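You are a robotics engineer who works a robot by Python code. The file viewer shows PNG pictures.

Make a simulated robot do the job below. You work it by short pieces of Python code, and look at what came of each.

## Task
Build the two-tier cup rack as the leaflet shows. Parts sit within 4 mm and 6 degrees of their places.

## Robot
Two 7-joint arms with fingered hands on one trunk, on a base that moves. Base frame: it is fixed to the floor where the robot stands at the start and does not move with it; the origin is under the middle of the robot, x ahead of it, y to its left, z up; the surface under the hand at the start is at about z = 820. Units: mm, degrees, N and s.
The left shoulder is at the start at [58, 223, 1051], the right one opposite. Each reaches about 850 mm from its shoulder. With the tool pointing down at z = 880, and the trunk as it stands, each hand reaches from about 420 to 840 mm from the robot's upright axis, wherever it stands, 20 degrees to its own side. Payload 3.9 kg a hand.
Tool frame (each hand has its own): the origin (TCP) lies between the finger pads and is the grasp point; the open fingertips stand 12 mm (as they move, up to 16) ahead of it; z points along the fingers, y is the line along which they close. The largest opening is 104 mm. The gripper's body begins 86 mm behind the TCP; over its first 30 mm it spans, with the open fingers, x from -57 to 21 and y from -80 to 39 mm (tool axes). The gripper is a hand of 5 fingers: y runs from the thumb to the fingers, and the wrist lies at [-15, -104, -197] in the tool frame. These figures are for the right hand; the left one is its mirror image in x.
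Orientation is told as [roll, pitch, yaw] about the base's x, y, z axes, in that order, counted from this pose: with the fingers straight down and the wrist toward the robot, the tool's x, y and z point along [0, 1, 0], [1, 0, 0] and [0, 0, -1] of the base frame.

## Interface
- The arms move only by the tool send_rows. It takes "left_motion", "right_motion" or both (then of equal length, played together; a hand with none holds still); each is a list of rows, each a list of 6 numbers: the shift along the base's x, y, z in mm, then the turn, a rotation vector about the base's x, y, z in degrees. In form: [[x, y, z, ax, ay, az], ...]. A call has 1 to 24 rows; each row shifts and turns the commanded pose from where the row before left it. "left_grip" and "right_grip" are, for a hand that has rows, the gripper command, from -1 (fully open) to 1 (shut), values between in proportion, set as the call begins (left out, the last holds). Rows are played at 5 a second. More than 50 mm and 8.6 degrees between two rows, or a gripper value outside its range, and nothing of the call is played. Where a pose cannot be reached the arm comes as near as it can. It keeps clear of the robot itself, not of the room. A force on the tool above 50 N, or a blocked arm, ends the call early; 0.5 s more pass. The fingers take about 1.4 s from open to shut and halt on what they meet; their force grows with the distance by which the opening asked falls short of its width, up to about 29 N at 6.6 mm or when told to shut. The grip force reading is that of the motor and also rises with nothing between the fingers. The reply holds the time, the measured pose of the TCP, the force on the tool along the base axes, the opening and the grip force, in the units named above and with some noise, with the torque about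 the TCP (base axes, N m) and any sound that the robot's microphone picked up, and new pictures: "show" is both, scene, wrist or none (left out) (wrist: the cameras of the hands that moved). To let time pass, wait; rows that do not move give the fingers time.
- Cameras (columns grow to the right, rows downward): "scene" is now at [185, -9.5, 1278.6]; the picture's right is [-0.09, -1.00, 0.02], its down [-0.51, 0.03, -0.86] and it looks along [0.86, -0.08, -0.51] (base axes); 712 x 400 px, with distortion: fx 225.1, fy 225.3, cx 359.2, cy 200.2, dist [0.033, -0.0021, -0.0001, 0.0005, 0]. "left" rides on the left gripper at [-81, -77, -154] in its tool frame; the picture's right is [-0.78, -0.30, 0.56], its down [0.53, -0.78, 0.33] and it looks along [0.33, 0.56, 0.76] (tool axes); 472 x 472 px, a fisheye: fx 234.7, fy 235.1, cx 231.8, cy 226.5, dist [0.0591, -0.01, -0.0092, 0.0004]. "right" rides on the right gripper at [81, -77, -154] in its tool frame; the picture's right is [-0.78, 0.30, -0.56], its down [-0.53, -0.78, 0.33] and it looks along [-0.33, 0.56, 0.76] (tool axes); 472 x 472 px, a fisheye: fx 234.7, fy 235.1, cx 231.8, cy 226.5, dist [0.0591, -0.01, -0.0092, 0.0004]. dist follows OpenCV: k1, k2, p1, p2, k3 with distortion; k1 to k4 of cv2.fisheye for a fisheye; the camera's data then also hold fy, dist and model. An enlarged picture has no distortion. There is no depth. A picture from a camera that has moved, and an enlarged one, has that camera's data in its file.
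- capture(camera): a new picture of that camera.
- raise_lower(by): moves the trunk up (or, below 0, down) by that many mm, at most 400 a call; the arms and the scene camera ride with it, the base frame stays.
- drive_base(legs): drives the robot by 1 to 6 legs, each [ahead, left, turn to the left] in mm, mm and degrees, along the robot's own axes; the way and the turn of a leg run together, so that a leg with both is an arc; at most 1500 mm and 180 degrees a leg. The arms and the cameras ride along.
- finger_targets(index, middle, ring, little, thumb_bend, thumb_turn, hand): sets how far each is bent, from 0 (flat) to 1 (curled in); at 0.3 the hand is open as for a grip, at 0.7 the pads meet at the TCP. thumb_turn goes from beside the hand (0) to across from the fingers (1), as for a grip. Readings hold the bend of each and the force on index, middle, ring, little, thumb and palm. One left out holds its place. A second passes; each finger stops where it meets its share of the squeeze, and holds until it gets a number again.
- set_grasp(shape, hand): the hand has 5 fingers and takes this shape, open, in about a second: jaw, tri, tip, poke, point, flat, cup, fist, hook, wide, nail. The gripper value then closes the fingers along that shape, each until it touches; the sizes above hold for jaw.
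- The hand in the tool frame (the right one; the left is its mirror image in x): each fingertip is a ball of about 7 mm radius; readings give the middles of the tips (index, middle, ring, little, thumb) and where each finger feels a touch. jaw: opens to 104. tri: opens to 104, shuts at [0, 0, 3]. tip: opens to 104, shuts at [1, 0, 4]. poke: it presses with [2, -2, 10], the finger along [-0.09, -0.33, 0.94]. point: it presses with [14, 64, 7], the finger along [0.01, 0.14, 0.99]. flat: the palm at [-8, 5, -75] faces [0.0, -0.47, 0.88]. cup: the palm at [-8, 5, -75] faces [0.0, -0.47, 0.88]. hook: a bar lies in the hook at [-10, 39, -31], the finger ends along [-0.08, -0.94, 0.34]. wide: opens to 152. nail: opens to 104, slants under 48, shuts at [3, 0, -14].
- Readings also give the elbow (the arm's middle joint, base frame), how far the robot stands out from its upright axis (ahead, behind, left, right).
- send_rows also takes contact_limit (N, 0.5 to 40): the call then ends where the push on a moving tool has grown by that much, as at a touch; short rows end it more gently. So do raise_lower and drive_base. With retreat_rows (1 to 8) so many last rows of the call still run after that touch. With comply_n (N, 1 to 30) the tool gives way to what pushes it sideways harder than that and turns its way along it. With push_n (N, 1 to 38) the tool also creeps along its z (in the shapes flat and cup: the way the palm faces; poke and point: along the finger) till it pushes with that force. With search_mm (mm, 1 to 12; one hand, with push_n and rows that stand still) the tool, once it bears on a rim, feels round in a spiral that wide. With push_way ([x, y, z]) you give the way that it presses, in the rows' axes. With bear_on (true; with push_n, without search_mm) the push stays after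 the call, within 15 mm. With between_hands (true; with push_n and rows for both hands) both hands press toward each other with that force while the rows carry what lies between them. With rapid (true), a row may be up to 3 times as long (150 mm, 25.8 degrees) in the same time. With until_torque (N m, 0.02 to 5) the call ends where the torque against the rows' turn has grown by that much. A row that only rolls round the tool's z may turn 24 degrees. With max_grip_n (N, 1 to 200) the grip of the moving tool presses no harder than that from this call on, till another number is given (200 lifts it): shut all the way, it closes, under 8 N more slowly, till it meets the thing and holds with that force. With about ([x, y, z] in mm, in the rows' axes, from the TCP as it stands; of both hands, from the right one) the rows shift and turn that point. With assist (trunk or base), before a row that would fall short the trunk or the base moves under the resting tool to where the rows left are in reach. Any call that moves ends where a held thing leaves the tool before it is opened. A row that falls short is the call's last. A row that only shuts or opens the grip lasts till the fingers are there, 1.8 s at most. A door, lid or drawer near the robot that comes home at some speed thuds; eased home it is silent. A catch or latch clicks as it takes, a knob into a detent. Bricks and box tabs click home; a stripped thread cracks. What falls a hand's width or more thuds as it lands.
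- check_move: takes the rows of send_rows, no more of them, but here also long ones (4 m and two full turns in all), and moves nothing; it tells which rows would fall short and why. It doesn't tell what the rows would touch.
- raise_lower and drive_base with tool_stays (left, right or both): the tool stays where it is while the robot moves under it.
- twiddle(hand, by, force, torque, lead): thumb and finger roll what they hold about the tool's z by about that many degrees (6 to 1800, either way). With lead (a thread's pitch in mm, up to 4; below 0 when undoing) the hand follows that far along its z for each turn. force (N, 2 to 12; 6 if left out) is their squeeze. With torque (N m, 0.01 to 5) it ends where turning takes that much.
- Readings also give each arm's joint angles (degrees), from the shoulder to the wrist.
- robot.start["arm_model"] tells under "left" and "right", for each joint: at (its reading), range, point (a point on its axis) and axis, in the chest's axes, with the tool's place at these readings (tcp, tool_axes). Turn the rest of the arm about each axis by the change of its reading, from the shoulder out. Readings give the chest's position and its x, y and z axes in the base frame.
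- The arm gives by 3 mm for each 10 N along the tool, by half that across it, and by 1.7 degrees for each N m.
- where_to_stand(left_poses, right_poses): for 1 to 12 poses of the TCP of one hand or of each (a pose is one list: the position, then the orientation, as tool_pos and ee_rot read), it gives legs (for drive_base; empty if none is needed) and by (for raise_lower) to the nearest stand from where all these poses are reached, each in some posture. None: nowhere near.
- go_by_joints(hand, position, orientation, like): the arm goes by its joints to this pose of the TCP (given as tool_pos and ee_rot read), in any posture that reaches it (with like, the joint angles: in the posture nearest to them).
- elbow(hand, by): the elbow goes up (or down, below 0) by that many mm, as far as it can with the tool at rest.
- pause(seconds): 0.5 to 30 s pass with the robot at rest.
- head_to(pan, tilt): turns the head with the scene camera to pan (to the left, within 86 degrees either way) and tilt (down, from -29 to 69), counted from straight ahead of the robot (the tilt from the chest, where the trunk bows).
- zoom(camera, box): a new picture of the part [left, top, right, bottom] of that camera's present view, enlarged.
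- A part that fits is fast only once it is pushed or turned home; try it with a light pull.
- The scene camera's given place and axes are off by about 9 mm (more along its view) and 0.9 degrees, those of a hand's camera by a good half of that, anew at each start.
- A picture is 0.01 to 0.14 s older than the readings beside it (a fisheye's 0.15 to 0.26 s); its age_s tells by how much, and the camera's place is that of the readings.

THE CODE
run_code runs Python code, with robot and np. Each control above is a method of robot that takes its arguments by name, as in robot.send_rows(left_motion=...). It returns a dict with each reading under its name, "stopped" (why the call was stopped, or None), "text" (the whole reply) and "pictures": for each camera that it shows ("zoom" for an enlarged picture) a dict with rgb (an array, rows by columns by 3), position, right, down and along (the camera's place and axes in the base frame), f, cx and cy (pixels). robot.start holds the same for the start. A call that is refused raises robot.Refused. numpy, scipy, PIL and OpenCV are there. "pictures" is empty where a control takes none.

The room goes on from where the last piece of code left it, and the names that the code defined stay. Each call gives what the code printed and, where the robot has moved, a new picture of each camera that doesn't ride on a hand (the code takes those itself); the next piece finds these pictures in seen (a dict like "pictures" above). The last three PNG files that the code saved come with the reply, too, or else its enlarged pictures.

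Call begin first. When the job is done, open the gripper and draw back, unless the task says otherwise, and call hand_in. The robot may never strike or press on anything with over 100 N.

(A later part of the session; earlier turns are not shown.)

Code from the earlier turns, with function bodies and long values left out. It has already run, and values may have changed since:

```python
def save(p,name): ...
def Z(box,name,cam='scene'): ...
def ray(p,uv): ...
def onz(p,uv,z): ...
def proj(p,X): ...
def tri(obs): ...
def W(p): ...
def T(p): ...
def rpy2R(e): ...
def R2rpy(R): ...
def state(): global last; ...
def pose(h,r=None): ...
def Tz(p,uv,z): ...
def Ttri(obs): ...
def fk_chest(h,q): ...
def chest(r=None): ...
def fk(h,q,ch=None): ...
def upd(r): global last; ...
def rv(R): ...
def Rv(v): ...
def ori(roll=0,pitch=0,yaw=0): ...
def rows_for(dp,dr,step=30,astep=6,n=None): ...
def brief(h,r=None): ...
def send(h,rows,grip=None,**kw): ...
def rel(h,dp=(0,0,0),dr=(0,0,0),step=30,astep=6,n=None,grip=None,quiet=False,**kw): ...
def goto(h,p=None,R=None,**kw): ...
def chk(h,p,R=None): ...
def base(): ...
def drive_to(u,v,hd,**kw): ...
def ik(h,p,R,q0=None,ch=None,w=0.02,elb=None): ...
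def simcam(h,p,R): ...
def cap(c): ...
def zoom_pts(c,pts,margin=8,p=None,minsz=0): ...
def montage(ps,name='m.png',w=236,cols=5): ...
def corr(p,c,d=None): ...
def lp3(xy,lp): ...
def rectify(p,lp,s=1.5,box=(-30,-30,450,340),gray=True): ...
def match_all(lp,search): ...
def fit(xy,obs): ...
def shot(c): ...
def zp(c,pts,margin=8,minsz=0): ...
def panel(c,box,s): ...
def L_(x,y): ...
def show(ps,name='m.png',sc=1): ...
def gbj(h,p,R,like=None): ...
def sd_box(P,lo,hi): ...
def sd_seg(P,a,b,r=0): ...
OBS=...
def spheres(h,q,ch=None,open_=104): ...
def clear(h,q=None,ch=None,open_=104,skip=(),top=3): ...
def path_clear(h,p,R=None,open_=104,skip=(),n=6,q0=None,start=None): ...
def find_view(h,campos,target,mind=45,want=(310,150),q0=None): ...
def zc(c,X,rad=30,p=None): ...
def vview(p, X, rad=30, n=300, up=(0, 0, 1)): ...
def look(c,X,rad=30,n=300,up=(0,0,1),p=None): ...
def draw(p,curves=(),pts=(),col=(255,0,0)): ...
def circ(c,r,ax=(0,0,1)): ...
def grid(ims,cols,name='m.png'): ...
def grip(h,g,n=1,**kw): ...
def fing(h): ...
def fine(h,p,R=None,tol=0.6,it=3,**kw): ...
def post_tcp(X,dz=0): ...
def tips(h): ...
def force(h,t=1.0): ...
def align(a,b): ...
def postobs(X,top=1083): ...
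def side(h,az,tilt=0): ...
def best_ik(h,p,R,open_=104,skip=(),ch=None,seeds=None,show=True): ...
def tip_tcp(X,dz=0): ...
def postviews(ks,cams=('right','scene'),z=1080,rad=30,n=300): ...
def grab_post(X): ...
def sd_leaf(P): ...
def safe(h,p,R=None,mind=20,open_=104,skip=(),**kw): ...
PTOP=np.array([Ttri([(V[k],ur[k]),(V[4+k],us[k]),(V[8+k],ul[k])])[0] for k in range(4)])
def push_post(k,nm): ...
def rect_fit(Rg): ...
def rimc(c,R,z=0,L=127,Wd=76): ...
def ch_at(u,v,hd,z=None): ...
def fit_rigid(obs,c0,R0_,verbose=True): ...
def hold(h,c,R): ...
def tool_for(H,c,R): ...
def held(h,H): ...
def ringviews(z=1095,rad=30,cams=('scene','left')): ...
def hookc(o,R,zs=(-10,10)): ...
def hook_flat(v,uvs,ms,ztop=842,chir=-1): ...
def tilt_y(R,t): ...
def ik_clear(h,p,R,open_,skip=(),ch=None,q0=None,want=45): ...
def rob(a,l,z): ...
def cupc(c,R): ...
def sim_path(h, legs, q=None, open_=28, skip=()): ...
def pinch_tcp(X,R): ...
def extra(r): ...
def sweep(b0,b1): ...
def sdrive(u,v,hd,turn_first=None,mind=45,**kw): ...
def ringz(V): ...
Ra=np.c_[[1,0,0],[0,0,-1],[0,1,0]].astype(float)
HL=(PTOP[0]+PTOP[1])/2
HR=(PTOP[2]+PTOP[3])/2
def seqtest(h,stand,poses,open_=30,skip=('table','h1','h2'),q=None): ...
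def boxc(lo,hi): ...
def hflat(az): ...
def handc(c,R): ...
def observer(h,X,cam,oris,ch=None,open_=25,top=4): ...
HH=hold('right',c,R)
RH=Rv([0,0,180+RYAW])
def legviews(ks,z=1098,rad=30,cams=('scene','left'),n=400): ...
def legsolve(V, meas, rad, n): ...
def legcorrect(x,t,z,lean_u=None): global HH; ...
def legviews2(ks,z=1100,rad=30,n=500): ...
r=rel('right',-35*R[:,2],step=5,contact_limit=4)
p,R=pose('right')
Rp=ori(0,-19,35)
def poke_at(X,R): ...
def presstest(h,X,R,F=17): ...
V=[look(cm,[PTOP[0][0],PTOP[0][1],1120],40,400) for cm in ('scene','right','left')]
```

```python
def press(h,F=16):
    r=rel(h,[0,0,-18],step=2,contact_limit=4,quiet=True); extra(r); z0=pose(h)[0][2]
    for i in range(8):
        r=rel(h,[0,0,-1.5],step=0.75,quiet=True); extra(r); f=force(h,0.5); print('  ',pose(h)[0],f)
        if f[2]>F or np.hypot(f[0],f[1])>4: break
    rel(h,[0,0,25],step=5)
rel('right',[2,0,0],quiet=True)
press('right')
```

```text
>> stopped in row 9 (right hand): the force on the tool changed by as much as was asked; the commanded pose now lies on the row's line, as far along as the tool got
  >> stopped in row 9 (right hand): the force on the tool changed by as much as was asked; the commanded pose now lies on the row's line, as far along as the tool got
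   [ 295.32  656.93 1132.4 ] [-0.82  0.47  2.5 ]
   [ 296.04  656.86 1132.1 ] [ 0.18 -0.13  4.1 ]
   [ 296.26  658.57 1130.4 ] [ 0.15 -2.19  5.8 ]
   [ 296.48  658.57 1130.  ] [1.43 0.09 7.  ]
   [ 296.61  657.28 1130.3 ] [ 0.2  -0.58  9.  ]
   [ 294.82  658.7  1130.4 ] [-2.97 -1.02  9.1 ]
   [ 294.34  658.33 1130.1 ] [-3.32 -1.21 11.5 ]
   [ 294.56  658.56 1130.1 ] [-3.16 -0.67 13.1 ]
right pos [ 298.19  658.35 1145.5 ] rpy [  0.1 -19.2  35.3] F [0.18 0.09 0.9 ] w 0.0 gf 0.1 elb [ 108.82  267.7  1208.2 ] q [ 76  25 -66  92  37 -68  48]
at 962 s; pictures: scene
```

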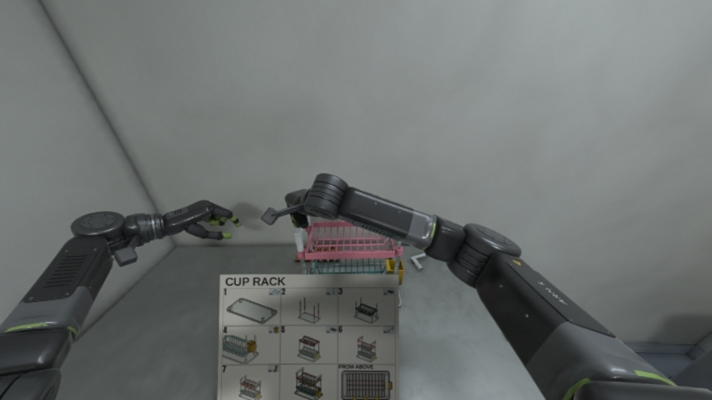

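```python
p,R=pose('right')
safe('right',p+[0,0,80],R,mind=10,open_=10)
safe('right',[250,330,1225],ori(0,0,20),mind=30,open_=25)
upd(robot.set_grasp(shape='tri',hand='right')); grip('right',0.3)
safe('left',[220,850,1260],ori(0,-40,-40),mind=30,open_=25)
safe('left',rob(380,300,1290),ori(0,-30,0),mind=30,open_=25)
a=np.array([430.4,250.1,831.5]); b=np.array([476.2,135.3,831.5]); c2=(a+b)/2; R2=hflat(201.8); X2=c2+R2@[0,0,58.]; print(X2)
seq=[(X2+[0,0,80],ori(0,0,22)),(X2+[0,0,4],ori(0,0,22)),([300,200,870],ori(0,0,22)),([240,220,836],ori(0,0,155)),([240,220,900],ori(0,0,155)),([240,220,900],ori(0,0,65)),([240,220,836],ori(0,0,-25))]
for st in ((-295,320,25,1120),(-295,320,25,1160),(-295,280,20,1100),(-295,350,35,1140)): seqtest('right',st,seq,q=[62,64,-83,106,40,-50,58])
```

```text
plan right err 0.0 [(23, 'hL', 'thumb'), (56, 'sFL', 'thumb'), (82, 'pink', 'thumb')] q [ 84  23 -62  88  44 -74  43]
right pos [ 297.12  656.53 1226.3 ] rpy [  0.1 -19.2  35.3] F [ 0.58 -0.03 -0.3 ] w 0.0 gf 0.1 elb [ 114.16  278.05 1254.9 ] q [ 85  24 -63  89  45 -74  44] 
  plan right err 0.0 [(104, 'hL', 'index'), (127, 'sFR', 'ring'), (138, 'sFL', 'thumb')] q [ 83  66 -52 109  74 -93  36]
right pos [ 249.48  330.41 1224.2 ] rpy [-0.2 -0.3 20.2] F [-0.07  0.76 -1.1 ] w 0.0 gf 0.1 elb [  24.69   56.81 1259.1 ] q [ 82  66 -50 109  73 -93  37] 
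  plan left err 0.0 [(96, 'leaf', 'thumb'), (145, 'hL', 'index'), (163, 'sFL', 'index')] q [ 66  31 -22  72  96 -69 -39]
left pos [ 220.69  849.86 1259.4 ] rpy [ -0.2 -40.  -39.8] F [-0.19  0.35  0.2 ] w 20.3 gf 0.1 elb [-170.95  942.03 1164.  ] q [ 65  31 -21  73  95 -69 -39] 
  plan left err 0.0 [(160, 'leaf', 'thumb'), (241, 'hL', 'index'), (247, 'lwall', 'upper')] q [ 31  66  19 134  79 -81  23]
left pos [ -44.34  893.39 1292.4 ] rpy [  0.2 -30.   -0.2] F [-0.09  0.18  0.  ] w 20.3 gf 0.0 elb [-426.68 1015.62 1200.7 ] q [ 25  74  20 134  82 -73  26] 
[507.15 214.24 831.5 ]
(-295, 320, 25, 1120)
     (np.float64(0.1), [81, 39, -66, 39, 71, -59, 1])
     (np.float64(0.0), (47, 'wall', 'knuck'), [74, 37, -66, 34, 72, -50, -2])
     (np.float64(0.0), (82, 'wall', 'knuck'), [63, 71, -67, 108, 56, -61, 44])
     (np.float64(0.0), (77, 'tray', 'little'), [66, 49, -65, 69, 108, -104, -109])
     (np.float64(0.0), (78, 'tray', 'little'), [72, 50, -63, 71, 111, -110, -103])
     (np.float64(0.0), (95, 'cup', 'little'), [62, 76, -62, 109, 90, -57, -11])
     (np.float64(0.0), (40, 'leaf', 'cam'), [55, 56, -64, 117, 35, -103, 100])
(-295, 320, 25, 1160)
     (np.float64(0.1), [77, 38, -66, 37, 71, -54, 0])
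     (np.float64(0.0), (47, 'wall', 'knuck'), [71, 33, -65, 28, 74, -46, -6])
     (np.float64(0.0), (82, 'wall', 'knuck'), [57, 70, -67, 106, 52, -57, 46])
     (np.float64(0.0), (77, 'tray', 'little'), [63, 47, -66, 66, 106, -101, -112])
     (np.float64(0.0), (78, 'tray', 'little'), [68, 49, -64, 70, 109, -106, -106])
     (np.float64(0.0), (95, 'cup', 'little'), [56, 75, -62, 108, 88, -52, -12])
     (np.float64(0.0), (40, 'leaf', 'cam'), [47, 54, -61, 114, 29, -100, 99])
(-295, 280, 20, 1100)
     (np.float64(0.2), [87, 19, -62, 16, 68, -58, -8])
     (np.float64(1.5), (47, 'wall', 'knuck'), [82, 15, -60, 7, 70, -49, -14])
     (np.float64(128.9), (62, 'wall', 'knuck'), [88, 13, -77, 5, 87, -87, -14])
     (np.float64(119.4), (77, 'tray', 'little'), [73, 36, -69, 60, 108, -106, -107])
     (np.float64(0.0), (78, 'tray', 'little'), [78, 36, -67, 62, 111, -111, -102])
     (np.float64(0.0), (95, 'cup', 'little'), [70, 61, -64, 104, 86, -63, -6])
     (np.float64(0.0), (40, 'leaf', 'cam'), [63, 43, -68, 110, 35, -107, 98])
(-295, 350, 35, 1140)
     (np.float64(0.0), [73, 62, -67, 56, 75, -56, 6])
     (np.float64(0.0), (47, 'wall', 'knuck'), [66, 60, -68, 52, 77, -46, 5])
     (np.float64(0.0), (82, 'wall', 'knuck'), [57, 93, -72, 114, 57, -48, 50])
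     (np.float64(0.0), (77, 'tray', 'little'), [64, 70, -74, 79, 117, -94, -113])
     (np.float64(0.0), (78, 'tray', 'little'), [70, 72, -71, 82, 119, -101, -107])
     (np.float64(0.0), (95, 'cup', 'little'), [62, 98, -73, 115, 100, -43, -18])
     (np.float64(0.0), (40, 'leaf', 'cam'), [60, 78, -80, 126, 39, -91, 112])
at 974 s; pictures: scene
```

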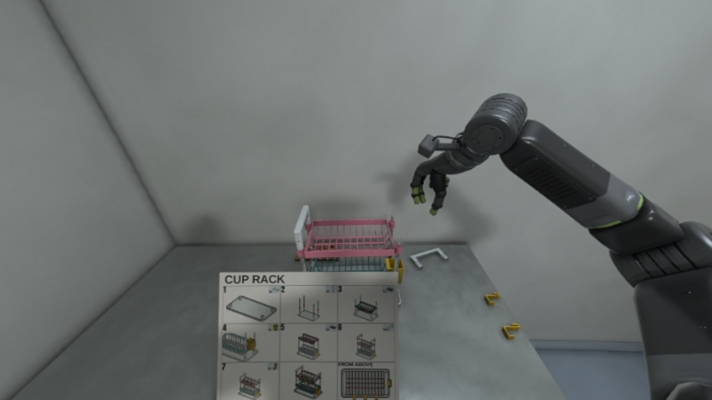

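```python
sdrive(-295,350,35)
safe('right',[400,170,1120],ori(0,0,22),mind=40,open_=40)
r=upd(robot.raise_lower(by=-125)); extra(r)
r=upd(robot.head_to(pan=-42,tilt=35)); print(chest()[0])
safe('right',[470,150,930],ori(0,0,22),mind=30,open_=40)
V=[look(cm,c2+R2@[0,0,35],90,600) for cm in ('scene','right')]
grid([draw(v,handc(c2,R2)) for v in V],2)
```

```text
sweep {False: (130, 'sFR', 'index', 'right'), True: (129, 'sFR', 'index', 'right')}
base [-289.93  348.57   35.4 ] None
  plan right err 0.0 [(116, 'sFR', 'index'), (132, 'sBR', 'index'), (139, 'pink', 'index')] q [ 67  84 -55  90  75 -67  20]
right pos [ 402.37  169.91 1120.3 ] rpy [-0.2  0.3 21.8] F [1.26 1.47 0.5 ] w 37.0 gf 0.1 elb [  73.34  -58.48 1261.2 ] q [ 63  83 -52  90  75 -66  20] 
[-302.74  344.31 1148.4 ]
  plan right err 0.0 [(77, 'h2', 'mid'), (82, 'wall', 'knuck'), (99, 'table', 'ring')] q [ 48  74 -34  73  72 -62   6]
right pos [470.09 150.05 928.2 ] rpy [ 0.1 -0.2 22. ] F [-0.57  1.06 -0.4 ] w 37.0 gf 0.0 elb [ 103.69  -26.21 1090.2 ] q [ 47  75 -33  74  72 -61   7]
at 984 s; pictures: scene, m.png
```

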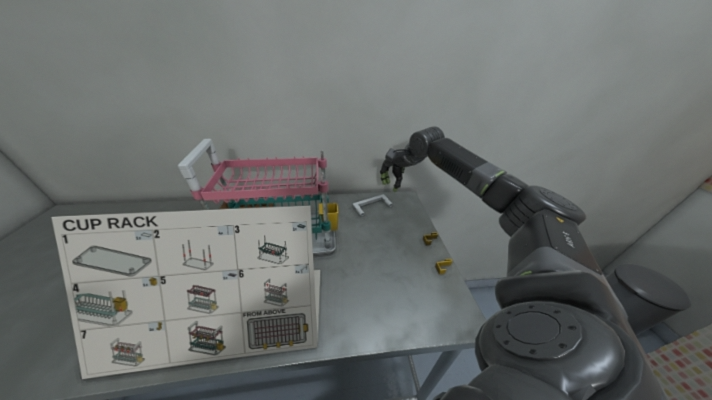

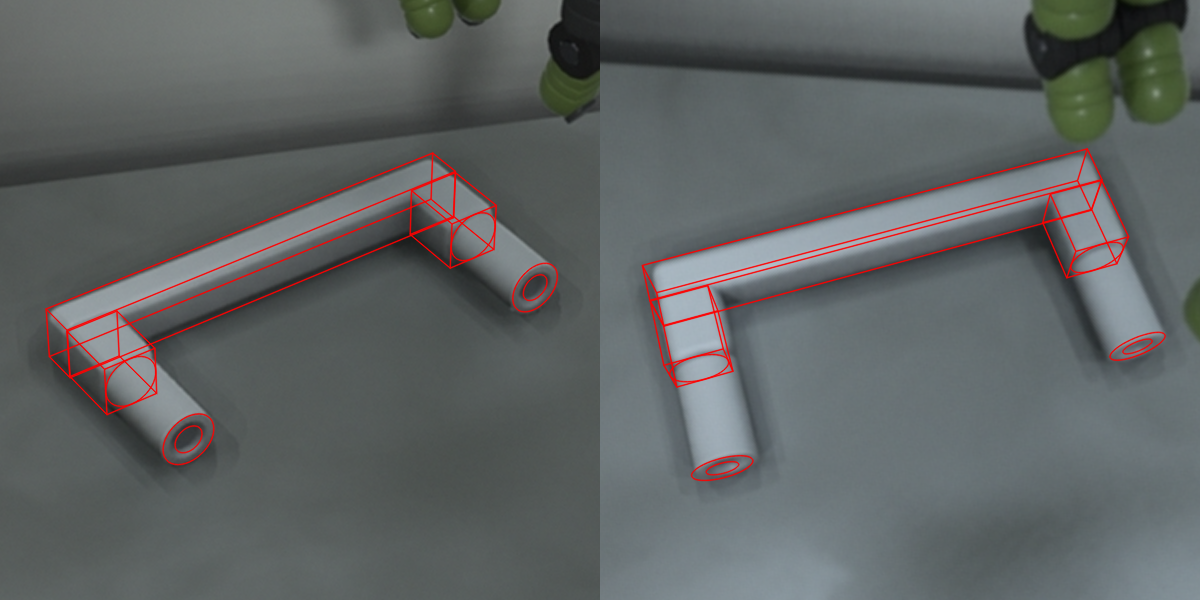

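```python
def barpick(c,R,yaw,lift=18):
    global HH
    Xg=c+R@[0,0,58.]; Xg[2]=831.5; Rg=ori(0,0,yaw)
    safe('right',pinch_tcp(Xg,Rg)+[0,0,55],Rg,mind=20,open_=40,skip=('h2',))
    safe('right',pinch_tcp(Xg,Rg)+[0,0,30],Rg,mind=20,open_=40,skip=('h2','table'))
    fine('right',pinch_tcp(Xg,Rg)+[0,0,30],Rg,it=1)
    r=goto('right',pinch_tcp(Xg,Rg)+[0,0,1],Rg,step=6,contact_limit=4)
    if r['stopped']: raise RuntimeError('touch')
    fine('right',pinch_tcp(Xg,Rg),Rg,tol=0.9,it=2,contact_limit=4)
    grip('right',1.0,max_grip_n=200); fing('right')
    upd(robot.finger_targets(hand='right',little=1.0)); fing('right')
    HH=hold('right',c,R)
    rel('right',[0,0,lift],step=5); fing('right')
barpick(c2,R2,21.8)
del OBS['h2']
safe('right',[300,200,856],ori(0,0,22),mind=20,open_=15,skip=('table',),step=20)
safe('right',[280,200,856],ori(0,0,90),mind=20,open_=15,skip=('table',),step=20,astep=5)
safe('right',[260,200,856],ori(0,0,155),mind=20,open_=15,skip=('table',),step=20,astep=5); fing('right')
c,R=held('right',HH)
V=[look(cm,c+R@[0,0,35],90,600) for cm in ('scene','right')]
grid([draw(v,handc(c,R)) for v in V],2)
```

```text
plan right err 0.0 [(45, 'wall', 'knuck'), (59, 'table', 'index'), (86, 'sBR', 'cam')] q [ 56  60 -37  62  62 -61   6]
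right pos [505.58 213.79 890.3 ] rpy [ 0.1 -0.3 21.8] F [ 0.14 -0.04 -0.1 ] w 37.0 gf 0.1 elb [ 135.86   38.01 1052.5 ] q [ 55  60 -36  63  62 -61   6] 
  plan right err 0.0 [(45, 'wall', 'knuck'), (86, 'sBR', 'cam'), (95, 'pink', 'cam')] q [ 54  59 -37  60  61 -58   5]
right pos [507.4  212.72 864.9 ] rpy [-0.1  0.3 21.8] F [0.26 0.14 0.  ] w 37.0 gf 0.0 elb [ 139.47   48.   1045.  ] q [ 54  59 -36  60  61 -59   5] 
right pos [507.39 214.87 864.4 ] rpy [ 0.1 -0.2 21.8] F [-0.02 -1.03 -0.2 ] w 37.0 gf 0.0 elb [ 139.91   45.06 1040.8 ] q [ 53  59 -36  61  61 -58   5] 
right pos [509.5  216.23 836.7 ] rpy [-0.3  0.  21.8] F [0.22 0.23 0.1 ] w 37.0 gf 0.0 elb [ 136.41   51.59 1029.9 ] q [ 51  57 -36  58  61 -55   4] 
right pos [508.08 214.22 835.2 ] rpy [-0.2 -0.1 21.8] F [ 0.91 -0.65  0.6 ] w 37.0 gf 0.0 elb [ 131.76   51.59 1034.1 ] q [ 51  58 -36  59  61 -55   4] 
right tri w 10.2 gf 20.5 tips [[9.3, 9.2, 4.1], [-8.1, 11.4, 4.0], [-25.2, -6.9, -55.7], [-36.5, -8.6, -62.3], [-0.2, -17.2, 2.9]] ff [1.3, 0.0, 0.1, 0.0, 1.3, 0.0] [('right_touch', [[9.0, 4.1, 5.0], None, None, None, [0.3, -10.6, 3.3]])]
right fingers w 9.6 gf 20.6 tips [[9.3, 11.4, 3.6], [-9.2, 12.0, 2.8], [-24.8, -7.3, -59.3], [-35.3, -8.6, -65.8], [-0.5, -12.2, 1.4]] ff [10.4, 9.7, 0.0, 0.0, 20.1, 0.0] [('right_touch', [[9.3, 5.4, 3.3], [-9.1, 6.5, 3.0], None, None, [-0.1, -7.2, 1.7]])]
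right pos [508.69 214.55 851.6 ] rpy [-0.2 -0.1 21.8] F [ 0.03  0.36 -0.6 ] w 9.6 gf 20.2 elb [ 135.77   48.97 1039.  ] q [ 52  58 -36  60  61 -57   5] 
right fingers w 9.6 gf 20.2 tips [[9.3, 11.4, 3.6], [-9.2, 12.0, 2.8], [-24.8, -7.3, -59.3], [-35.3, -8.6, -65.8], [-0.5, -12.2, 1.4]] ff [10.4, 9.6, 0.0, 0.0, 20.0, 0.0] [('right_touch', [[8.3, 6.0, 3.3], [-9.2, 6.4, 2.5], None, None, [0.1, -7.3, 2.1]])]
  plan right err 0.0 [(84, 'wall', 'knuck'), (89, 'sFR', 'cam'), (92, 'cup', 'cam')] q [ 25  97 -44 117  52 -41  58]
right pos [301.02 200.21 857.1 ] rpy [-0.1  0.3 22.2] F [ 0.31  0.28 -0.8 ] w 9.6 gf 19.8 elb [  50.52  -78.55 1182.  ] q [ 20  98 -40 117  52 -40  58] 
  plan right err 0.0 [(109, 'cup', 'knuck'), (126, 'tray', 'index'), (137, 'sFR', 'knuck')] q [ 29  90 -42  95 124 -53 -67]
right pos [279.64 199.87 857.5 ] rpy [ 0.4 -0.3 89.9] F [-0.18  0.13 -0.9 ] w 9.5 gf 19.7 elb [  57.29  -75.94 1147.5 ] q [ 26  91 -41  95 126 -52 -68] 
  plan right err 0.0 [(95, 'cup', 'knuck'), (99, 'tray', 'little'), (112, 'sFR', 'knuck')] q [  47   68  -42   79  108 -106 -112]
right pos [259.59 200.24 855.1 ] rpy [ -0.1  -0.1 154.9] F [-0.05  0.09  0.2 ] w 9.5 gf 20.2 elb [ 113.71   -2.57 1055.1 ] q [  44   68  -39   79  107 -106 -111] 
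right fingers w 9.5 gf 20.2 tips [[9.3, 11.4, 3.6], [-9.6, 10.5, 3.1], [-24.8, -7.3, -59.3], [-35.3, -8.6, -65.8], [-0.5, -12.2, 1.4]] ff [10.5, 9.3, 0.0, 0.1, 19.7, 0.1] [('right_touch', [[9.7, 6.1, 2.9], [-9.1, 5.8, 3.1], None, None, [0.3, -8.0, 2.0]])]
at 1003 s; pictures: scene, m.png
```

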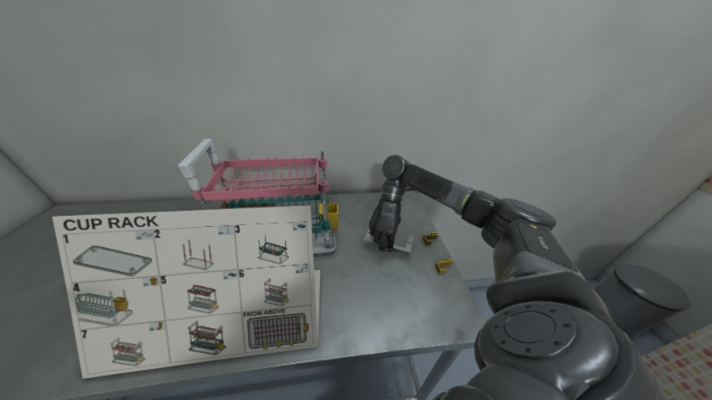

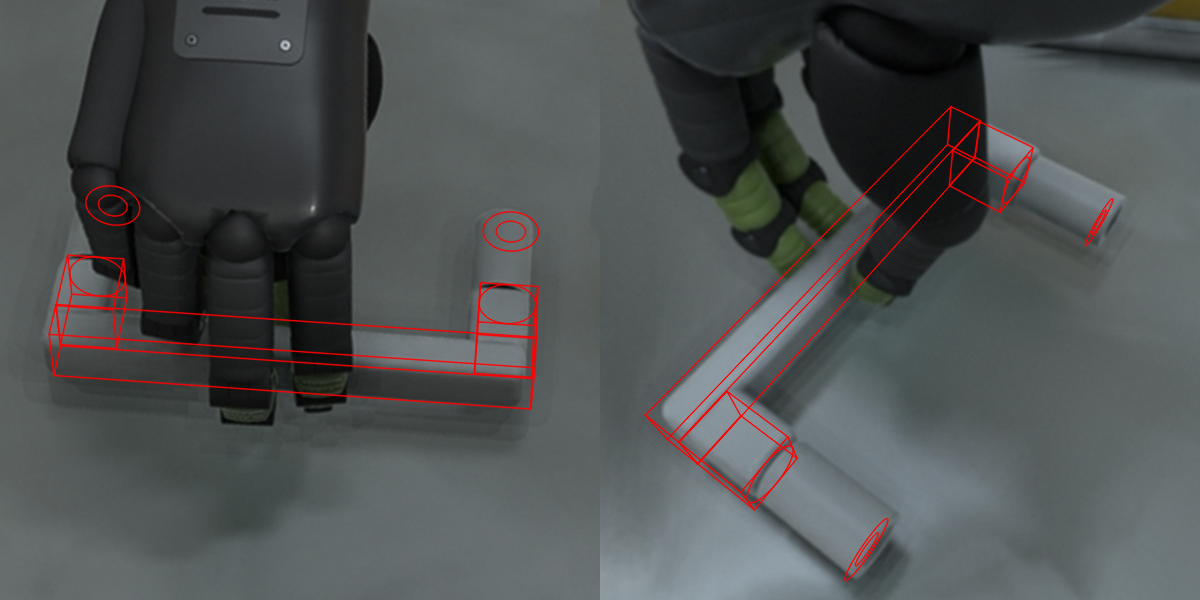

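```python
r=rel('right',[0,0,-21],step=3,contact_limit=3)
c2,R2=held('right',HH)
grip('right',0.3); fing('right')
rel('right',[0,0,30],step=8,contact_limit=4)
safe('right',[260,200,915],ori(0,0,155),mind=20,open_=40)
safe('right',[260,190,915],ori(0,0,65),mind=20,open_=40)
safe('right',[250,170,915],ori(0,0,-25),mind=20,open_=40)
c2[2]=831.5; R2=hflat(-25); print(c2)
V=[look(cm,c2+R2@[0,0,35],90,600) for cm in ('scene','right')]
grid([draw(v,handc(c2,R2)) for v in V],2)
```

```text
right pos [260.25 200.48 834.4 ] rpy [ -0.1  -0.1 154.8] F [-0.43 -0.68 -0.8 ] w 9.5 gf 20.0 elb [ 110.18   -1.06 1049.4 ] q [  42   67  -40   78  106 -104 -113] 
right tri w 36.7 gf 0.0 tips [[9.1, 25.4, 4.1], [-9.5, 24.3, 3.8], [-24.7, -6.5, -55.5], [-36.2, -8.2, -62.6], [-0.2, -25.8, 2.7]] ff [0.0, 0.0, 0.0, 0.0, 0.1, 0.0] []
right pos [260.36 201.33 865.1 ] rpy [ -0.2   0.  154.8] F [-0.49 -0.15 -0.4 ] w 36.7 gf 0.0 elb [ 110.46   -3.07 1059.3 ] q [  45   68  -38   80  108 -107 -110] 
  plan right err 0.0 [(43, 'table', 'index'), (99, 'tray', 'little'), (104, 'cup', 'palm')] q [  52   69  -40   81  111 -112 -106]
right pos [258.67 198.15 913.7 ] rpy [ -0.2  -0.1 155.3] F [-0.42  0.57 -0.4 ] w 36.8 gf 0.0 elb [ 115.15   -9.06 1075.5 ] q [  51   71  -39   82  111 -112 -107] 
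  plan right err 0.0 [(83, 'table', 'thumb'), (103, 'cup', 'little'), (114, 'sFR', 'knuck')] q [ 31 108 -48 112 121 -34 -36]
right pos [257.83 191.46 916.1 ] rpy [ 0.2  0.  64.8] F [ 0.24 -0.44  0.4 ] w 36.8 gf 0.0 elb [  17.8   -85.88 1240.9 ] q [ 27 110 -45 113 124 -32 -37] 
  plan right err 66.5 [(62, 'table', 'ring'), (134, 'cup', 'index'), (142, 'leaf', 'cam')] q [-17 144 -42 130 161  23  19]
Traceback (most recent call last):
  File "code178", line 7, in <module>
    safe('right',[250,170,915],ori(0,0,-25),mind=20,open_=40)
    ~~~~^^^^^^^^^^^^^^^^^^^^^^^^^^^^^^^^^^^^^^^^^^^^^^^^^^^^^
  File "code70", line 11, in safe
    if e>2 or d<mind: raise RuntimeError('unsafe plan')
                      ^^^^^^^^^^^^^^^^^^^^^^^^^^^^^^^^^
RuntimeError: unsafe plan
at 1013 s; pictures: scene
```

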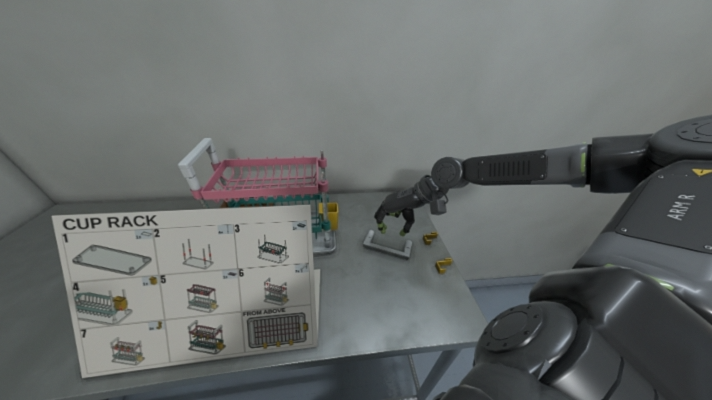

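```python
r=upd(robot.elbow(hand='right',by=-120)); brief('right')
r=drive_to(-340,330,15,tool_stays='right'); brief('right'); brief('left')
r=upd(robot.raise_lower(by=50,tool_stays='right')); brief('right'); print(chest()[0])
p,R=pose('right')
seqtest('right',tuple(base())+(chest()[0][2],),[(p,R),([250,170,915],ori(0,0,-25)),([260,200,835],ori(0,0,-25)),([240,170,1020],ori(0,0,0))])
```

```text
right pos [257.7  191.28 915.8 ] rpy [ 0.2  0.1 64.9] F [-0.54 -0.06  0.7 ] w 36.8 gf 0.0 elb [   3.31 -109.65 1124.3 ] q [ 105  103 -104  113  101  -54  -24] 
base [-344.2   335.92   14.8 ] None
right pos [260.87 194.46 915.9 ] rpy [-0.1  0.2 65. ] F [0.04 0.14 0.4 ] w 36.8 gf 0.1 elb [ -10.29  -89.37 1156.5 ] q [ 101   59 -105   86  113  -49  -32] 
left pos [ -53.85  715.82 1167.8 ] rpy [  0.2 -30.1  -5.3] F [0.21 0.45 0.1 ] w 20.3 gf 0.1 elb [-402.94  875.06 1063.9 ] q [ 26  73  27 136  84 -76  26] 
right pos [260.1  193.36 915.5 ] rpy [-0.1  0.2 65. ] F [ 0.05 -0.31 -0.8 ] w 36.8 gf 0.1 elb [  -8.46  -79.88 1187.2 ] q [  92   56 -105   81  114  -44  -37] 
[-363.31  328.62 1191.4 ]
(np.float64(-344.1955150140329), np.float64(335.9230528621467), np.float64(14.799999999999999), np.float64(1191.3999999999999))
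     (np.float64(0.0), [92, 56, -105, 81, 115, -44, -37])
     (np.float64(0.0), (94, 'leaf', 'cam'), [93, 51, -107, 101, 50, -78, 99])
     (np.float64(0.0), (63, 'leaf', 'cam'), [84, 43, -109, 91, 45, -72, 105])
     (np.float64(0.0), (70, 'leaf', 'cam'), [105, 61, -102, 107, 62, -71, 67])
at 1022 s; pictures: scene
```

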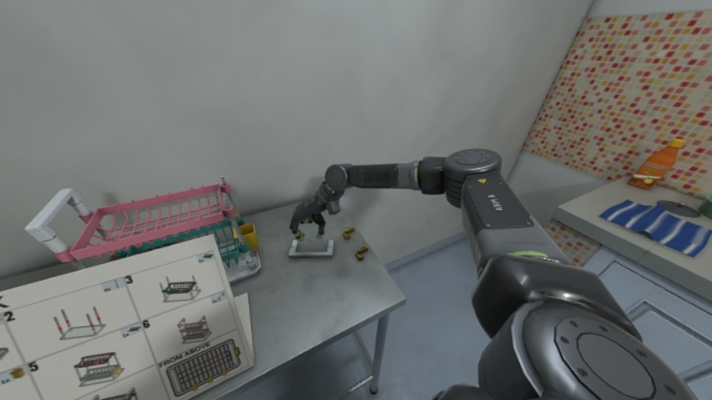

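```python
safe('right',[250,170,915],ori(0,0,-25),mind=20,open_=40)
r=upd(robot.head_to(pan=-22,tilt=40))
c2[2]=831.5; R2=hflat(-25); print(c2)
V=[look(cm,c2+R2@[0,0,35],90,600) for cm in ('scene','right')]
grid([draw(v,handc(c2,R2)) for v in V],2)
```

```text
plan right err 0.0 [(84, 'table', 'thumb'), (94, 'leaf', 'cam'), (96, 'pink', 'cam')] q [  93   51 -107  101   50  -78   99]
right pos [251.13 170.51 916.  ] rpy [  0.2   0.1 -25.1] F [ 0.04 -1.34 -0.4 ] w 36.8 gf 0.0 elb [   9.26  -53.24 1211.6 ] q [  99   50 -114  101   52  -75  102] 
[313.41 174.96 831.5 ]
at 1028 s; pictures: scene, m.png
```

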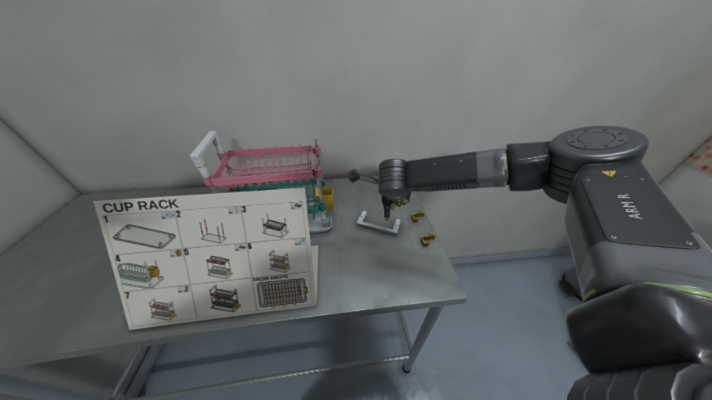

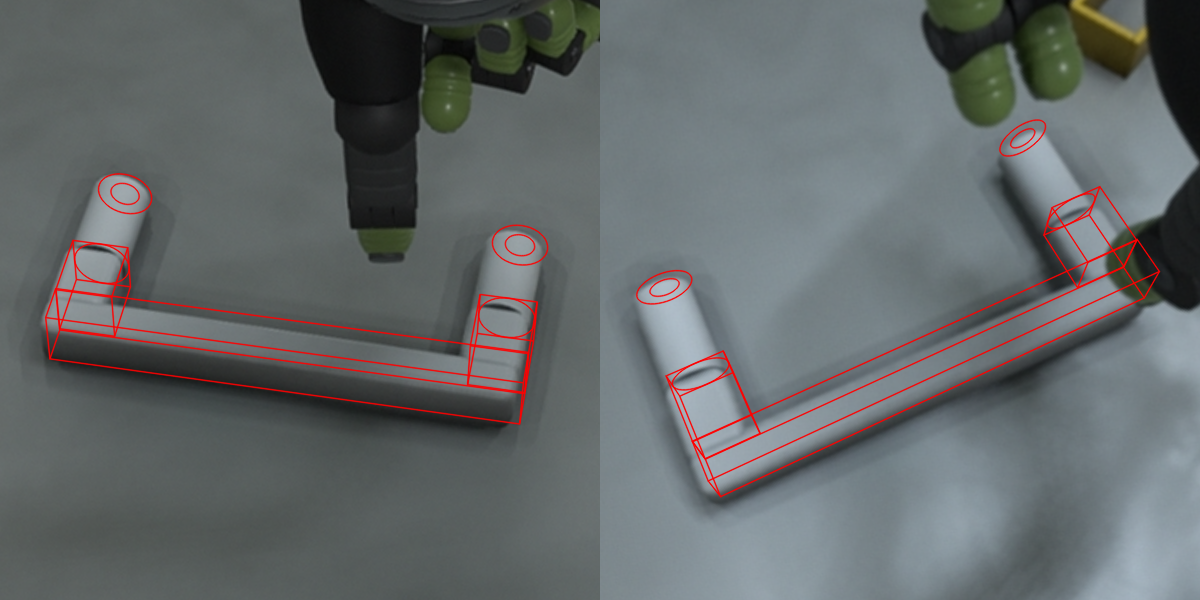

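```python
c2=c2+np.array([-1.3,1.5,0])
barpick(c2,R2,-25.3,lift=25)
safe('right',[240,170,1020],ori(0,0,5),mind=20,open_=15)
r=upd(robot.raise_lower(by=78)); extra(r); print(chest()[0]); brief('right')
p,R=pose('right')
seq=[(p,R),([240,200,1150],ori(0,0,20)),([280,220,1220],Ra)]
o=seqtest('right',tuple(base())+(1270,),seq,15,())
for st in ((-295,340,22,1270),(-295,400,22,1270)): seqtest('right',st,[([320,300,1220],Ra),([359,368,1200],Ra),([359,368,1114],Ra)],15,('sFR','sBR'),q=o[-1][2])
```

```text
plan right err 0.0 [(59, 'table', 'index'), (64, 'pink', 'cam'), (65, 'leaf', 'cam')] q [  95   43 -114   95   52  -74  105]
right pos [259.9  200.29 889.4 ] rpy [ -0.4   0.  -25.2] F [0.03 0.58 0.  ] w 36.8 gf 0.0 elb [  29.5   -17.77 1203.2 ] q [  98   43 -116   96   53  -74  105] 
  plan right err 0.0 [(64, 'leaf', 'cam'), (64, 'pink', 'cam'), (65, 'sFR', 'cam')] q [  95   42 -117   94   51  -71  107]
right pos [260.71 201.75 865.1 ] rpy [  0.1  -0.  -25.2] F [ 0.14 -0.04 -0.2 ] w 36.8 gf 0.1 elb [  32.69  -12.09 1186.8 ] q [  94   43 -116   95   51  -72  107] 
right pos [258.87 200.53 864.9 ] rpy [  0.2   0.  -25.1] F [ 0.32 -0.39 -0.1 ] w 36.8 gf 0.0 elb [  30.13  -16.41 1192.6 ] q [  95   43 -116   95   50  -72  107] 
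right pos [260.97 201.89 836.1 ] rpy [  0.    0.1 -25.7] F [ 0.92 -0.87 -0.5 ] w 36.8 gf 0.0 elb [  35.92   -4.57 1173.3 ] q [  91   41 -116   93   48  -70  109] 
right pos [259.28 200.18 834.  ] rpy [  0.    0.  -25.1] F [-0.11 -0.85 -0.5 ] w 36.8 gf 0.1 elb [  35.09   -6.83 1172.8 ] q [  92   42 -118   93   48  -69  109] 
right tri w 8.6 gf 28.9 tips [[3.7, 10.1, 3.6], [-9.8, 6.9, 3.0], [-24.0, -7.4, -61.4], [-35.3, -7.9, -67.5], [3.1, -13.2, 2.1]] ff [15.7, 10.9, 0.0, 0.0, 26.4, 0.0] [('right_touch', [[4.8, 5.9, 3.3], [-9.5, 3.0, 2.7], None, None, [1.9, -8.7, 2.2]])]
right fingers w 8.7 gf 27.8 tips [[9.1, 8.1, 3.3], [-7.0, 7.3, 3.3], [-24.2, -7.3, -62.1], [-35.0, -8.8, -67.2], [1.3, -14.3, 1.8]] ff [15.2, 13.2, 0.0, 0.0, 28.2, 0.0] [('right_touch', [[8.7, 4.3, 4.0], [-7.4, 3.7, 4.0], None, None, [1.9, -10.6, 2.6]])]
right pos [258.95 200.58 858.9 ] rpy [  0.    0.  -25.1] F [ 0.09  0.05 -0.4 ] w 8.7 gf 27.3 elb [  32.8   -14.41 1186.5 ] q [  94   43 -117   95   50  -71  107] 
right fingers w 8.7 gf 27.3 tips [[9.1, 8.1, 3.3], [-7.0, 7.3, 3.3], [-24.2, -7.3, -62.1], [-35.0, -8.8, -67.2], [1.3, -14.3, 1.8]] ff [15.4, 12.6, 0.1, 0.1, 28.0, 0.0] [('right_touch', [[8.9, 4.1, 4.6], [-6.7, 4.1, 4.2], None, None, [1.9, -9.9, 3.4]])]
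  plan right err 0.0 [(55, 'table', 'index'), (70, 'leaf', 'cam'), (80, 'pink', 'cam')] q [ 114   61 -112  107   67  -64   63]
right pos [ 239.93  169.61 1021.9 ] rpy [-0.2 -0.6  4.7] F [0.13 0.18 0.6 ] w 8.7 gf 27.5 elb [ -36.12 -102.77 1248.  ] q [ 115   61 -113  108   66  -65   64] 
[-371.01  327.1  1263.1 ]
right pos [ 240.01  168.18 1098.2 ] rpy [-0.2 -0.6  4.7] F [-1.41  0.94 -1.4 ] w 8.7 gf 27.4 elb [ -31.89  -95.85 1225.9 ] q [ 76  60 -66 106  56 -81  53] 
(np.float64(-344.1955150140329), np.float64(335.9230528621467), np.float64(14.799999999999999), 1270)
     (np.float64(0.0), [75, 60, -66, 105, 55, -80, 53])
     (np.float64(0.0), (168, 'sFR', 'index'), [81, 56, -63, 101, 66, -80, 36])
     (np.float64(0.0), (170, 'sFR', 'index'), [74, 51, -47, 65, 115, -88, 119])
(-295, 340, 22, 1270)
     (np.float64(0.0), [69, 58, -46, 79, 115, -78, 130])
     (np.float64(0.0), (114, 'pink', 'ring'), [73, 45, -50, 67, 109, -76, 128])
     (np.float64(0.0), (30, 'pink', 'ring'), [64, 45, -50, 66, 109, -70, 121])
(-295, 400, 22, 1270)
     (np.float64(0.0), [67, 64, -45, 77, 119, -82, 124])
     (np.float64(0.0), (114, 'pink', 'ring'), [71, 52, -48, 67, 113, -80, 123])
     (np.float64(0.0), (30, 'pink', 'ring'), [61, 51, -49, 67, 113, -73, 116])
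at 1040 s; pictures: scene
```

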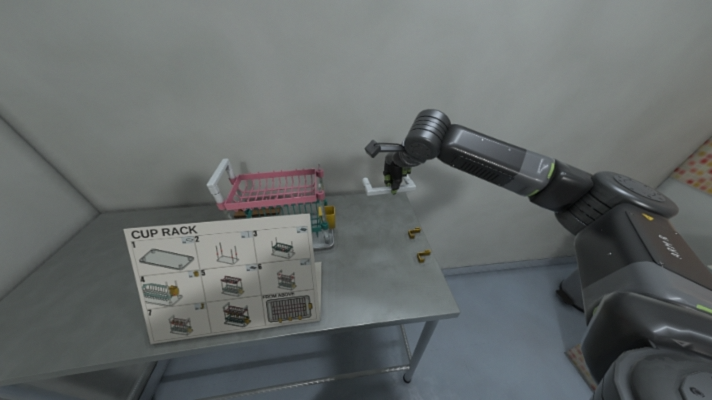

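```python
safe('right',[240,200,1150],ori(0,0,20),mind=30,open_=15)
safe('right',[280,220,1220],Ra,mind=30,open_=15,astep=5); fing('right')
sdrive(-295,335,18)
r=upd(robot.head_to(pan=-10,tilt=30))
brief('right'); brief('left')
oris=[(r_,p_,y_) for r_ in (-30,0,20) for p_ in (-20,-40,-60) for y_ in (-15,-30,-50,-70,-90)]
for cam in ([130,600,1240],[160,620,1260]): print(cam); ob=observer('left',[359,376,1095],cam,oris)
```

```text
plan right err 0.0 [(168, 'sFR', 'index'), (185, 'pink', 'index'), (197, 'leaf', 'index')] q [ 81  56 -63 101  67 -80  36]
right pos [ 240.8   201.85 1151.  ] rpy [ 0.3  0.4 20.2] F [ 0.42 -0.57 -0.6 ] w 8.7 gf 27.3 elb [ -16.23  -80.41 1243.9 ] q [ 81  56 -62 101  67 -81  36] 
  plan right err 0.0 [(168, 'sFR', 'index'), (187, 'pink', 'index'), (202, 'leaf', 'index')] q [ 74  50 -47  64 115 -89 120]
right pos [ 280.24  218.23 1221.  ] rpy [ -60.7   89.6 -150.5] F [0.17 0.32 0.2 ] w 8.6 gf 27.8 elb [  -3.37  -59.11 1210.2 ] q [ 72  50 -43  65 113 -90 121] 
right fingers w 8.6 gf 27.8 tips [[9.1, 8.1, 3.3], [-7.0, 7.3, 3.3], [-24.2, -7.3, -62.1], [-35.0, -8.8, -67.2], [1.3, -14.3, 1.8]] ff [14.9, 12.8, 0.0, 0.0, 27.3, 0.0] [('right_touch', [[9.7, 4.2, 3.5], [-7.2, 3.9, 4.2], None, None, [1.9, -10.2, 2.6]])]
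  sweep {False: (154, 'sFR', 'ring', 'right'), True: (151, 'sFR', 'index', 'right')}
base [-293.58  335.27   18.  ] None
right pos [ 334.68  252.98 1221.2 ] rpy [ -45.2   89.8 -131.9] F [0.18 0.09 0.4 ] w 8.6 gf 28.0 elb [  67.48  -39.5  1212.3 ] q [ 72  50 -43  66 113 -90 121] 
left pos [ -25.58  731.66 1294.6 ] rpy [  0.3 -30.1  -2. ] F [-0.22 -0.23  1.2 ] w 20.3 gf 0.2 elb [-400.03  865.84 1203.7 ] q [ 27  74  19 134  82 -73  26] 
[130, 600, 1240]
(np.float64(84.14086778043696), (20, -40, -50), array([ 315.,  580., 1200.]), 33, (76, 'hL', 'thumb'), array([ 61,  21, -33,  76,  78, -48, -43]))
(np.float64(71.05563918474763), (-30, -40, -15), array([ 293.,  549., 1156.]), 23, (58, 'hL', 'palm'), array([ 50,  12, -18,  75,  77, -55, -21]))
(np.float64(59.88156097631152), (0, -40, -30), array([ 307.,  591., 1172.]), 34, (52, 'hL', 'thumb'), array([ 55,  17, -24,  78,  68, -53, -27]))
(np.float64(46.14162827178739), (20, -20, -50), array([ 301.,  597., 1156.]), 29, (36, 'hL', 'thumb'), array([ 64,  17, -31,  74,  64, -67, -41]))
[160, 620, 1260]
(np.float64(101.86525250079792), (0, -40, -50), array([ 324.,  551., 1192.]), 24, (89, 'hL', 'thumb2'), array([ 66,   6, -15,  53,  80, -70, -54]))
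(np.float64(101.74567825565981), (20, -40, -70), array([ 327.,  538., 1220.]), 26, (117, 'hL', 'thumb2'), array([ 69,   4, -14,  52,  82, -72, -70]))
(np.float64(94.57560098438948), (0, -60, -50), array([ 333.,  540., 1250.]), 38, (97, 'leaf', 'fore'), array([ 63,   1,  -4,  54,  89, -65, -63]))
(np.float64(92.04802841161099), (20, -20, -70), array([ 319.,  558., 1176.]), 17, (76, 'hL', 'thumb'), array([ 73,   6, -23,  50,  74, -78, -68]))
at 1052 s; pictures: scene
```

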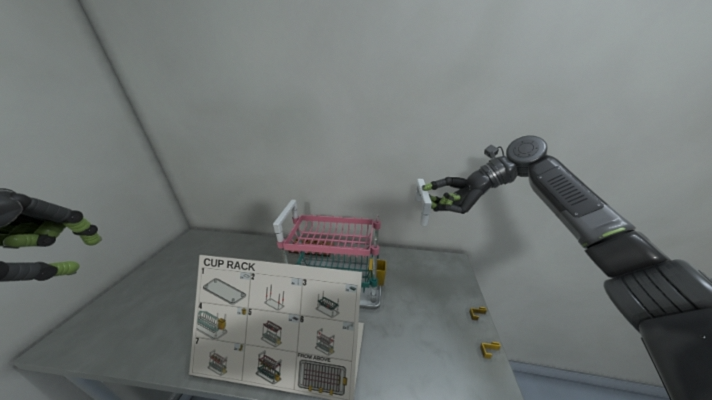

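```python
safe('left',[250,600,1280],ori(0,-40,-40),mind=40,open_=25)
safe('left',[315,555,1192],ori(0,-40,-50),mind=40,open_=25)
c,R=held('right',HH); print(R)
HT=HR
p,Rt=tool_for(HH,[HT[0],HT[1],1130],RH); print(p,rv(Rt@Ra.T))
safe('right',[p[0],p[1],1215],Rt,mind=20,open_=15)
safe('right',p,Rt,mind=20,open_=15); fing('right')
c,R=held('right',HH)
V=[look(cm,c+R@[0,0,10],85,600) for cm in ('scene','right','left')]
grid([draw(v,handc(c,R),PTOP[2:]) for v in V],3)
```

```text
plan left err 0.0 [(146, 'hL', 'thumb'), (171, 'leaf', 'thumb'), (181, 'sFL', 'thumb')] q [ 66  25 -24  81  83 -65 -25]
left pos [ 249.71  599.57 1280.9 ] rpy [ -0.2 -39.9 -40.1] F [-0.03 -0.36 -0.9 ] w 20.3 gf 0.0 elb [-134.04  772.9  1174.2 ] q [ 68  28 -30  82  88 -61 -24] 
  plan left err 0.0 [(87, 'hL', 'thumb2'), (106, 'pink', 'thumb'), (118, 'sFL', 'thumb')] q [ 68  14 -30  57  95 -62 -52]
left pos [ 314.7   554.98 1192.  ] rpy [ -0.1 -39.9 -49.7] F [ 0.28 -0.53 -0.1 ] w 20.3 gf 0.1 elb [ -90.02  713.44 1157.2 ] q [ 67  15 -30  59  95 -62 -51] 
[[-1.    0.06  0.  ]
 [-0.06 -1.    0.  ]
 [ 0.    0.    1.  ]]
[ 356.81  373.36 1188.65] [-0.    0.1   1.41]
  plan right err 0.0 [(105, 'sFR', 'little'), (114, 'sBR', 'index'), (128, 'pink', 'index')] q [ 76  36 -48  61 105 -81 127]
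right pos [ 356.2  372.2 1214.8] rpy [ -71.3   89.8 -159.9] F [-1.03  0.02 -0.2 ] w 8.6 gf 27.5 elb [  96.96   34.17 1208.6 ] q [ 75  36 -47  62 105 -81 128] 
  plan right err 0.0 [(79, 'sFR', 'little'), (91, 'sBR', 'index'), (102, 'pink', 'index')] q [ 73  36 -47  61 104 -79 125]
right pos [ 356.19  375.38 1187.7 ] rpy [ -82.3   89.7 -170.9] F [ 0.48  0.37 -0.4 ] w 8.6 gf 27.3 elb [  92.65   34.59 1199.2 ] q [ 72  36 -46  62 104 -79 126] 
right fingers w 8.6 gf 27.3 tips [[9.1, 8.1, 3.3], [-7.0, 7.3, 3.3], [-24.2, -7.3, -62.1], [-35.0, -8.8, -67.2], [1.3, -14.3, 1.8]] ff [14.8, 12.8, 0.0, 0.1, 27.3, 0.1] [('right_touch', [[10.2, 4.3, 3.8], [-6.7, 4.2, 4.4], None, None, [1.9, -9.9, 2.6]])]
at 1060 s; pictures: scene, m.png
```

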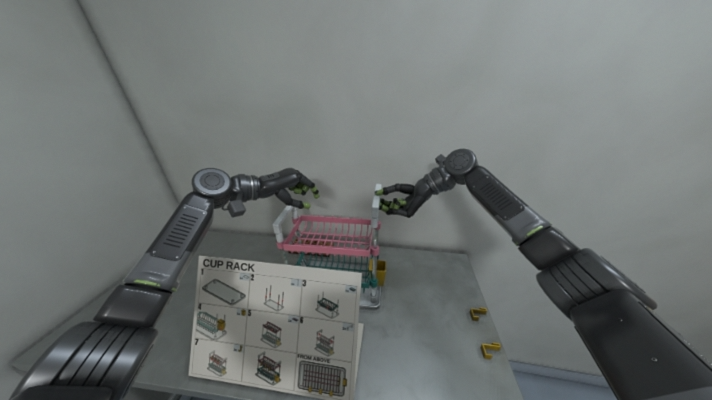

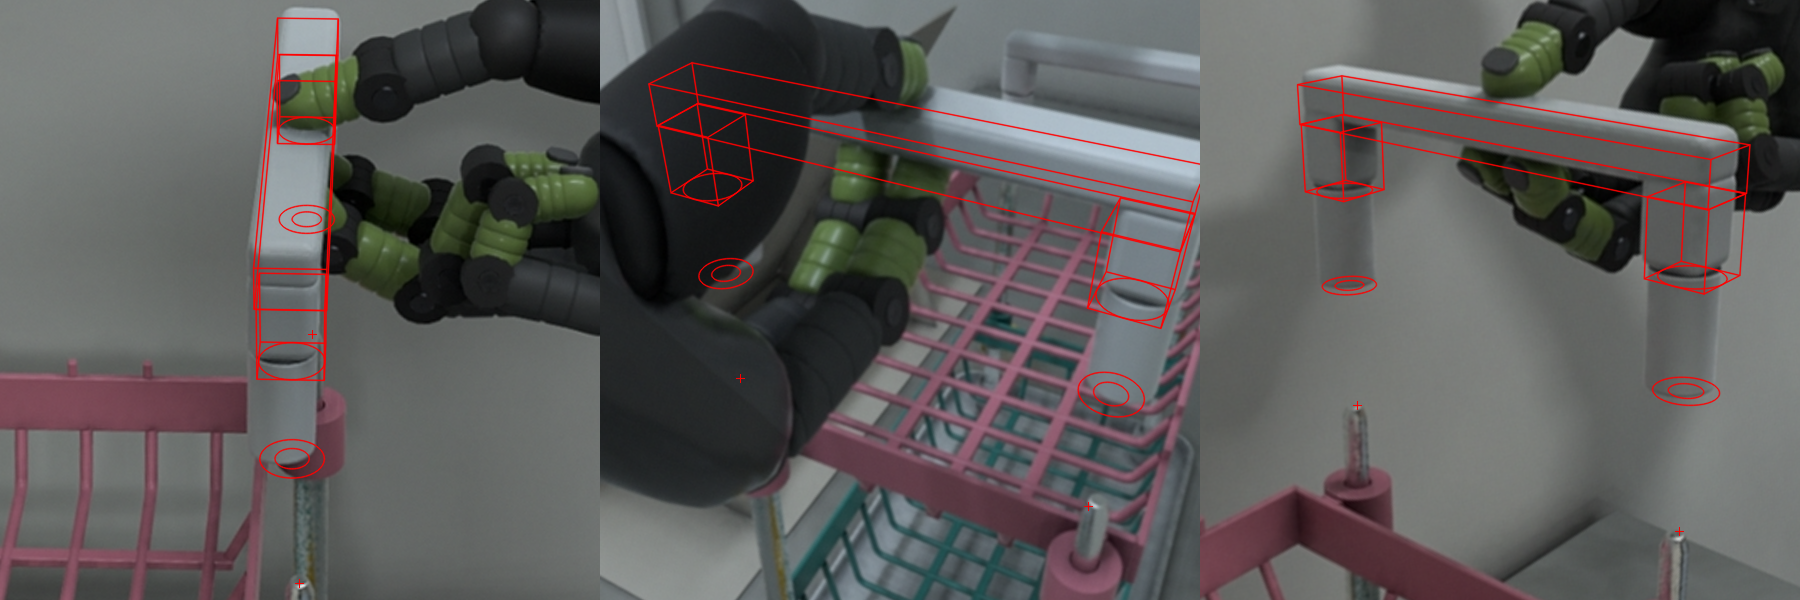

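```python
p,Rt=tool_for(HH,[HT[0],HT[1]-1,1094],RH)
safe('right',p,Rt,mind=10,open_=15,skip=('sFR','sBR'),step=10); fine('right',p,Rt,it=2)
print(held('right',HH)[0])
V=legviews2((3,2),1105,36); grid(V,2)
```

```text
plan right err 0.0 [(66, 'pink', 'index'), (135, 'wall', 'cam'), (138, 'leaf', 'little')] q [ 69  36 -47  62 104 -77 123]
right pos [ 356.6   372.08 1153.7 ] rpy [118.6  89.8  30.1] F [-0.32  0.17  0.2 ] w 8.6 gf 27.4 elb [  87.05   28.52 1178.7 ] q [ 68  37 -46  63 104 -77 123] 
right pos [ 356.52  373.28 1152.1 ] rpy [88.7 90.   0. ] F [-0.32  0.17  0.1 ] w 8.6 gf 27.6 elb [  90.23   30.22 1179.  ] q [ 68  37 -46  63 104 -77 123] 
[ 358.72  376.03 1093.46]
at 1062 s; pictures: scene, m.png
```

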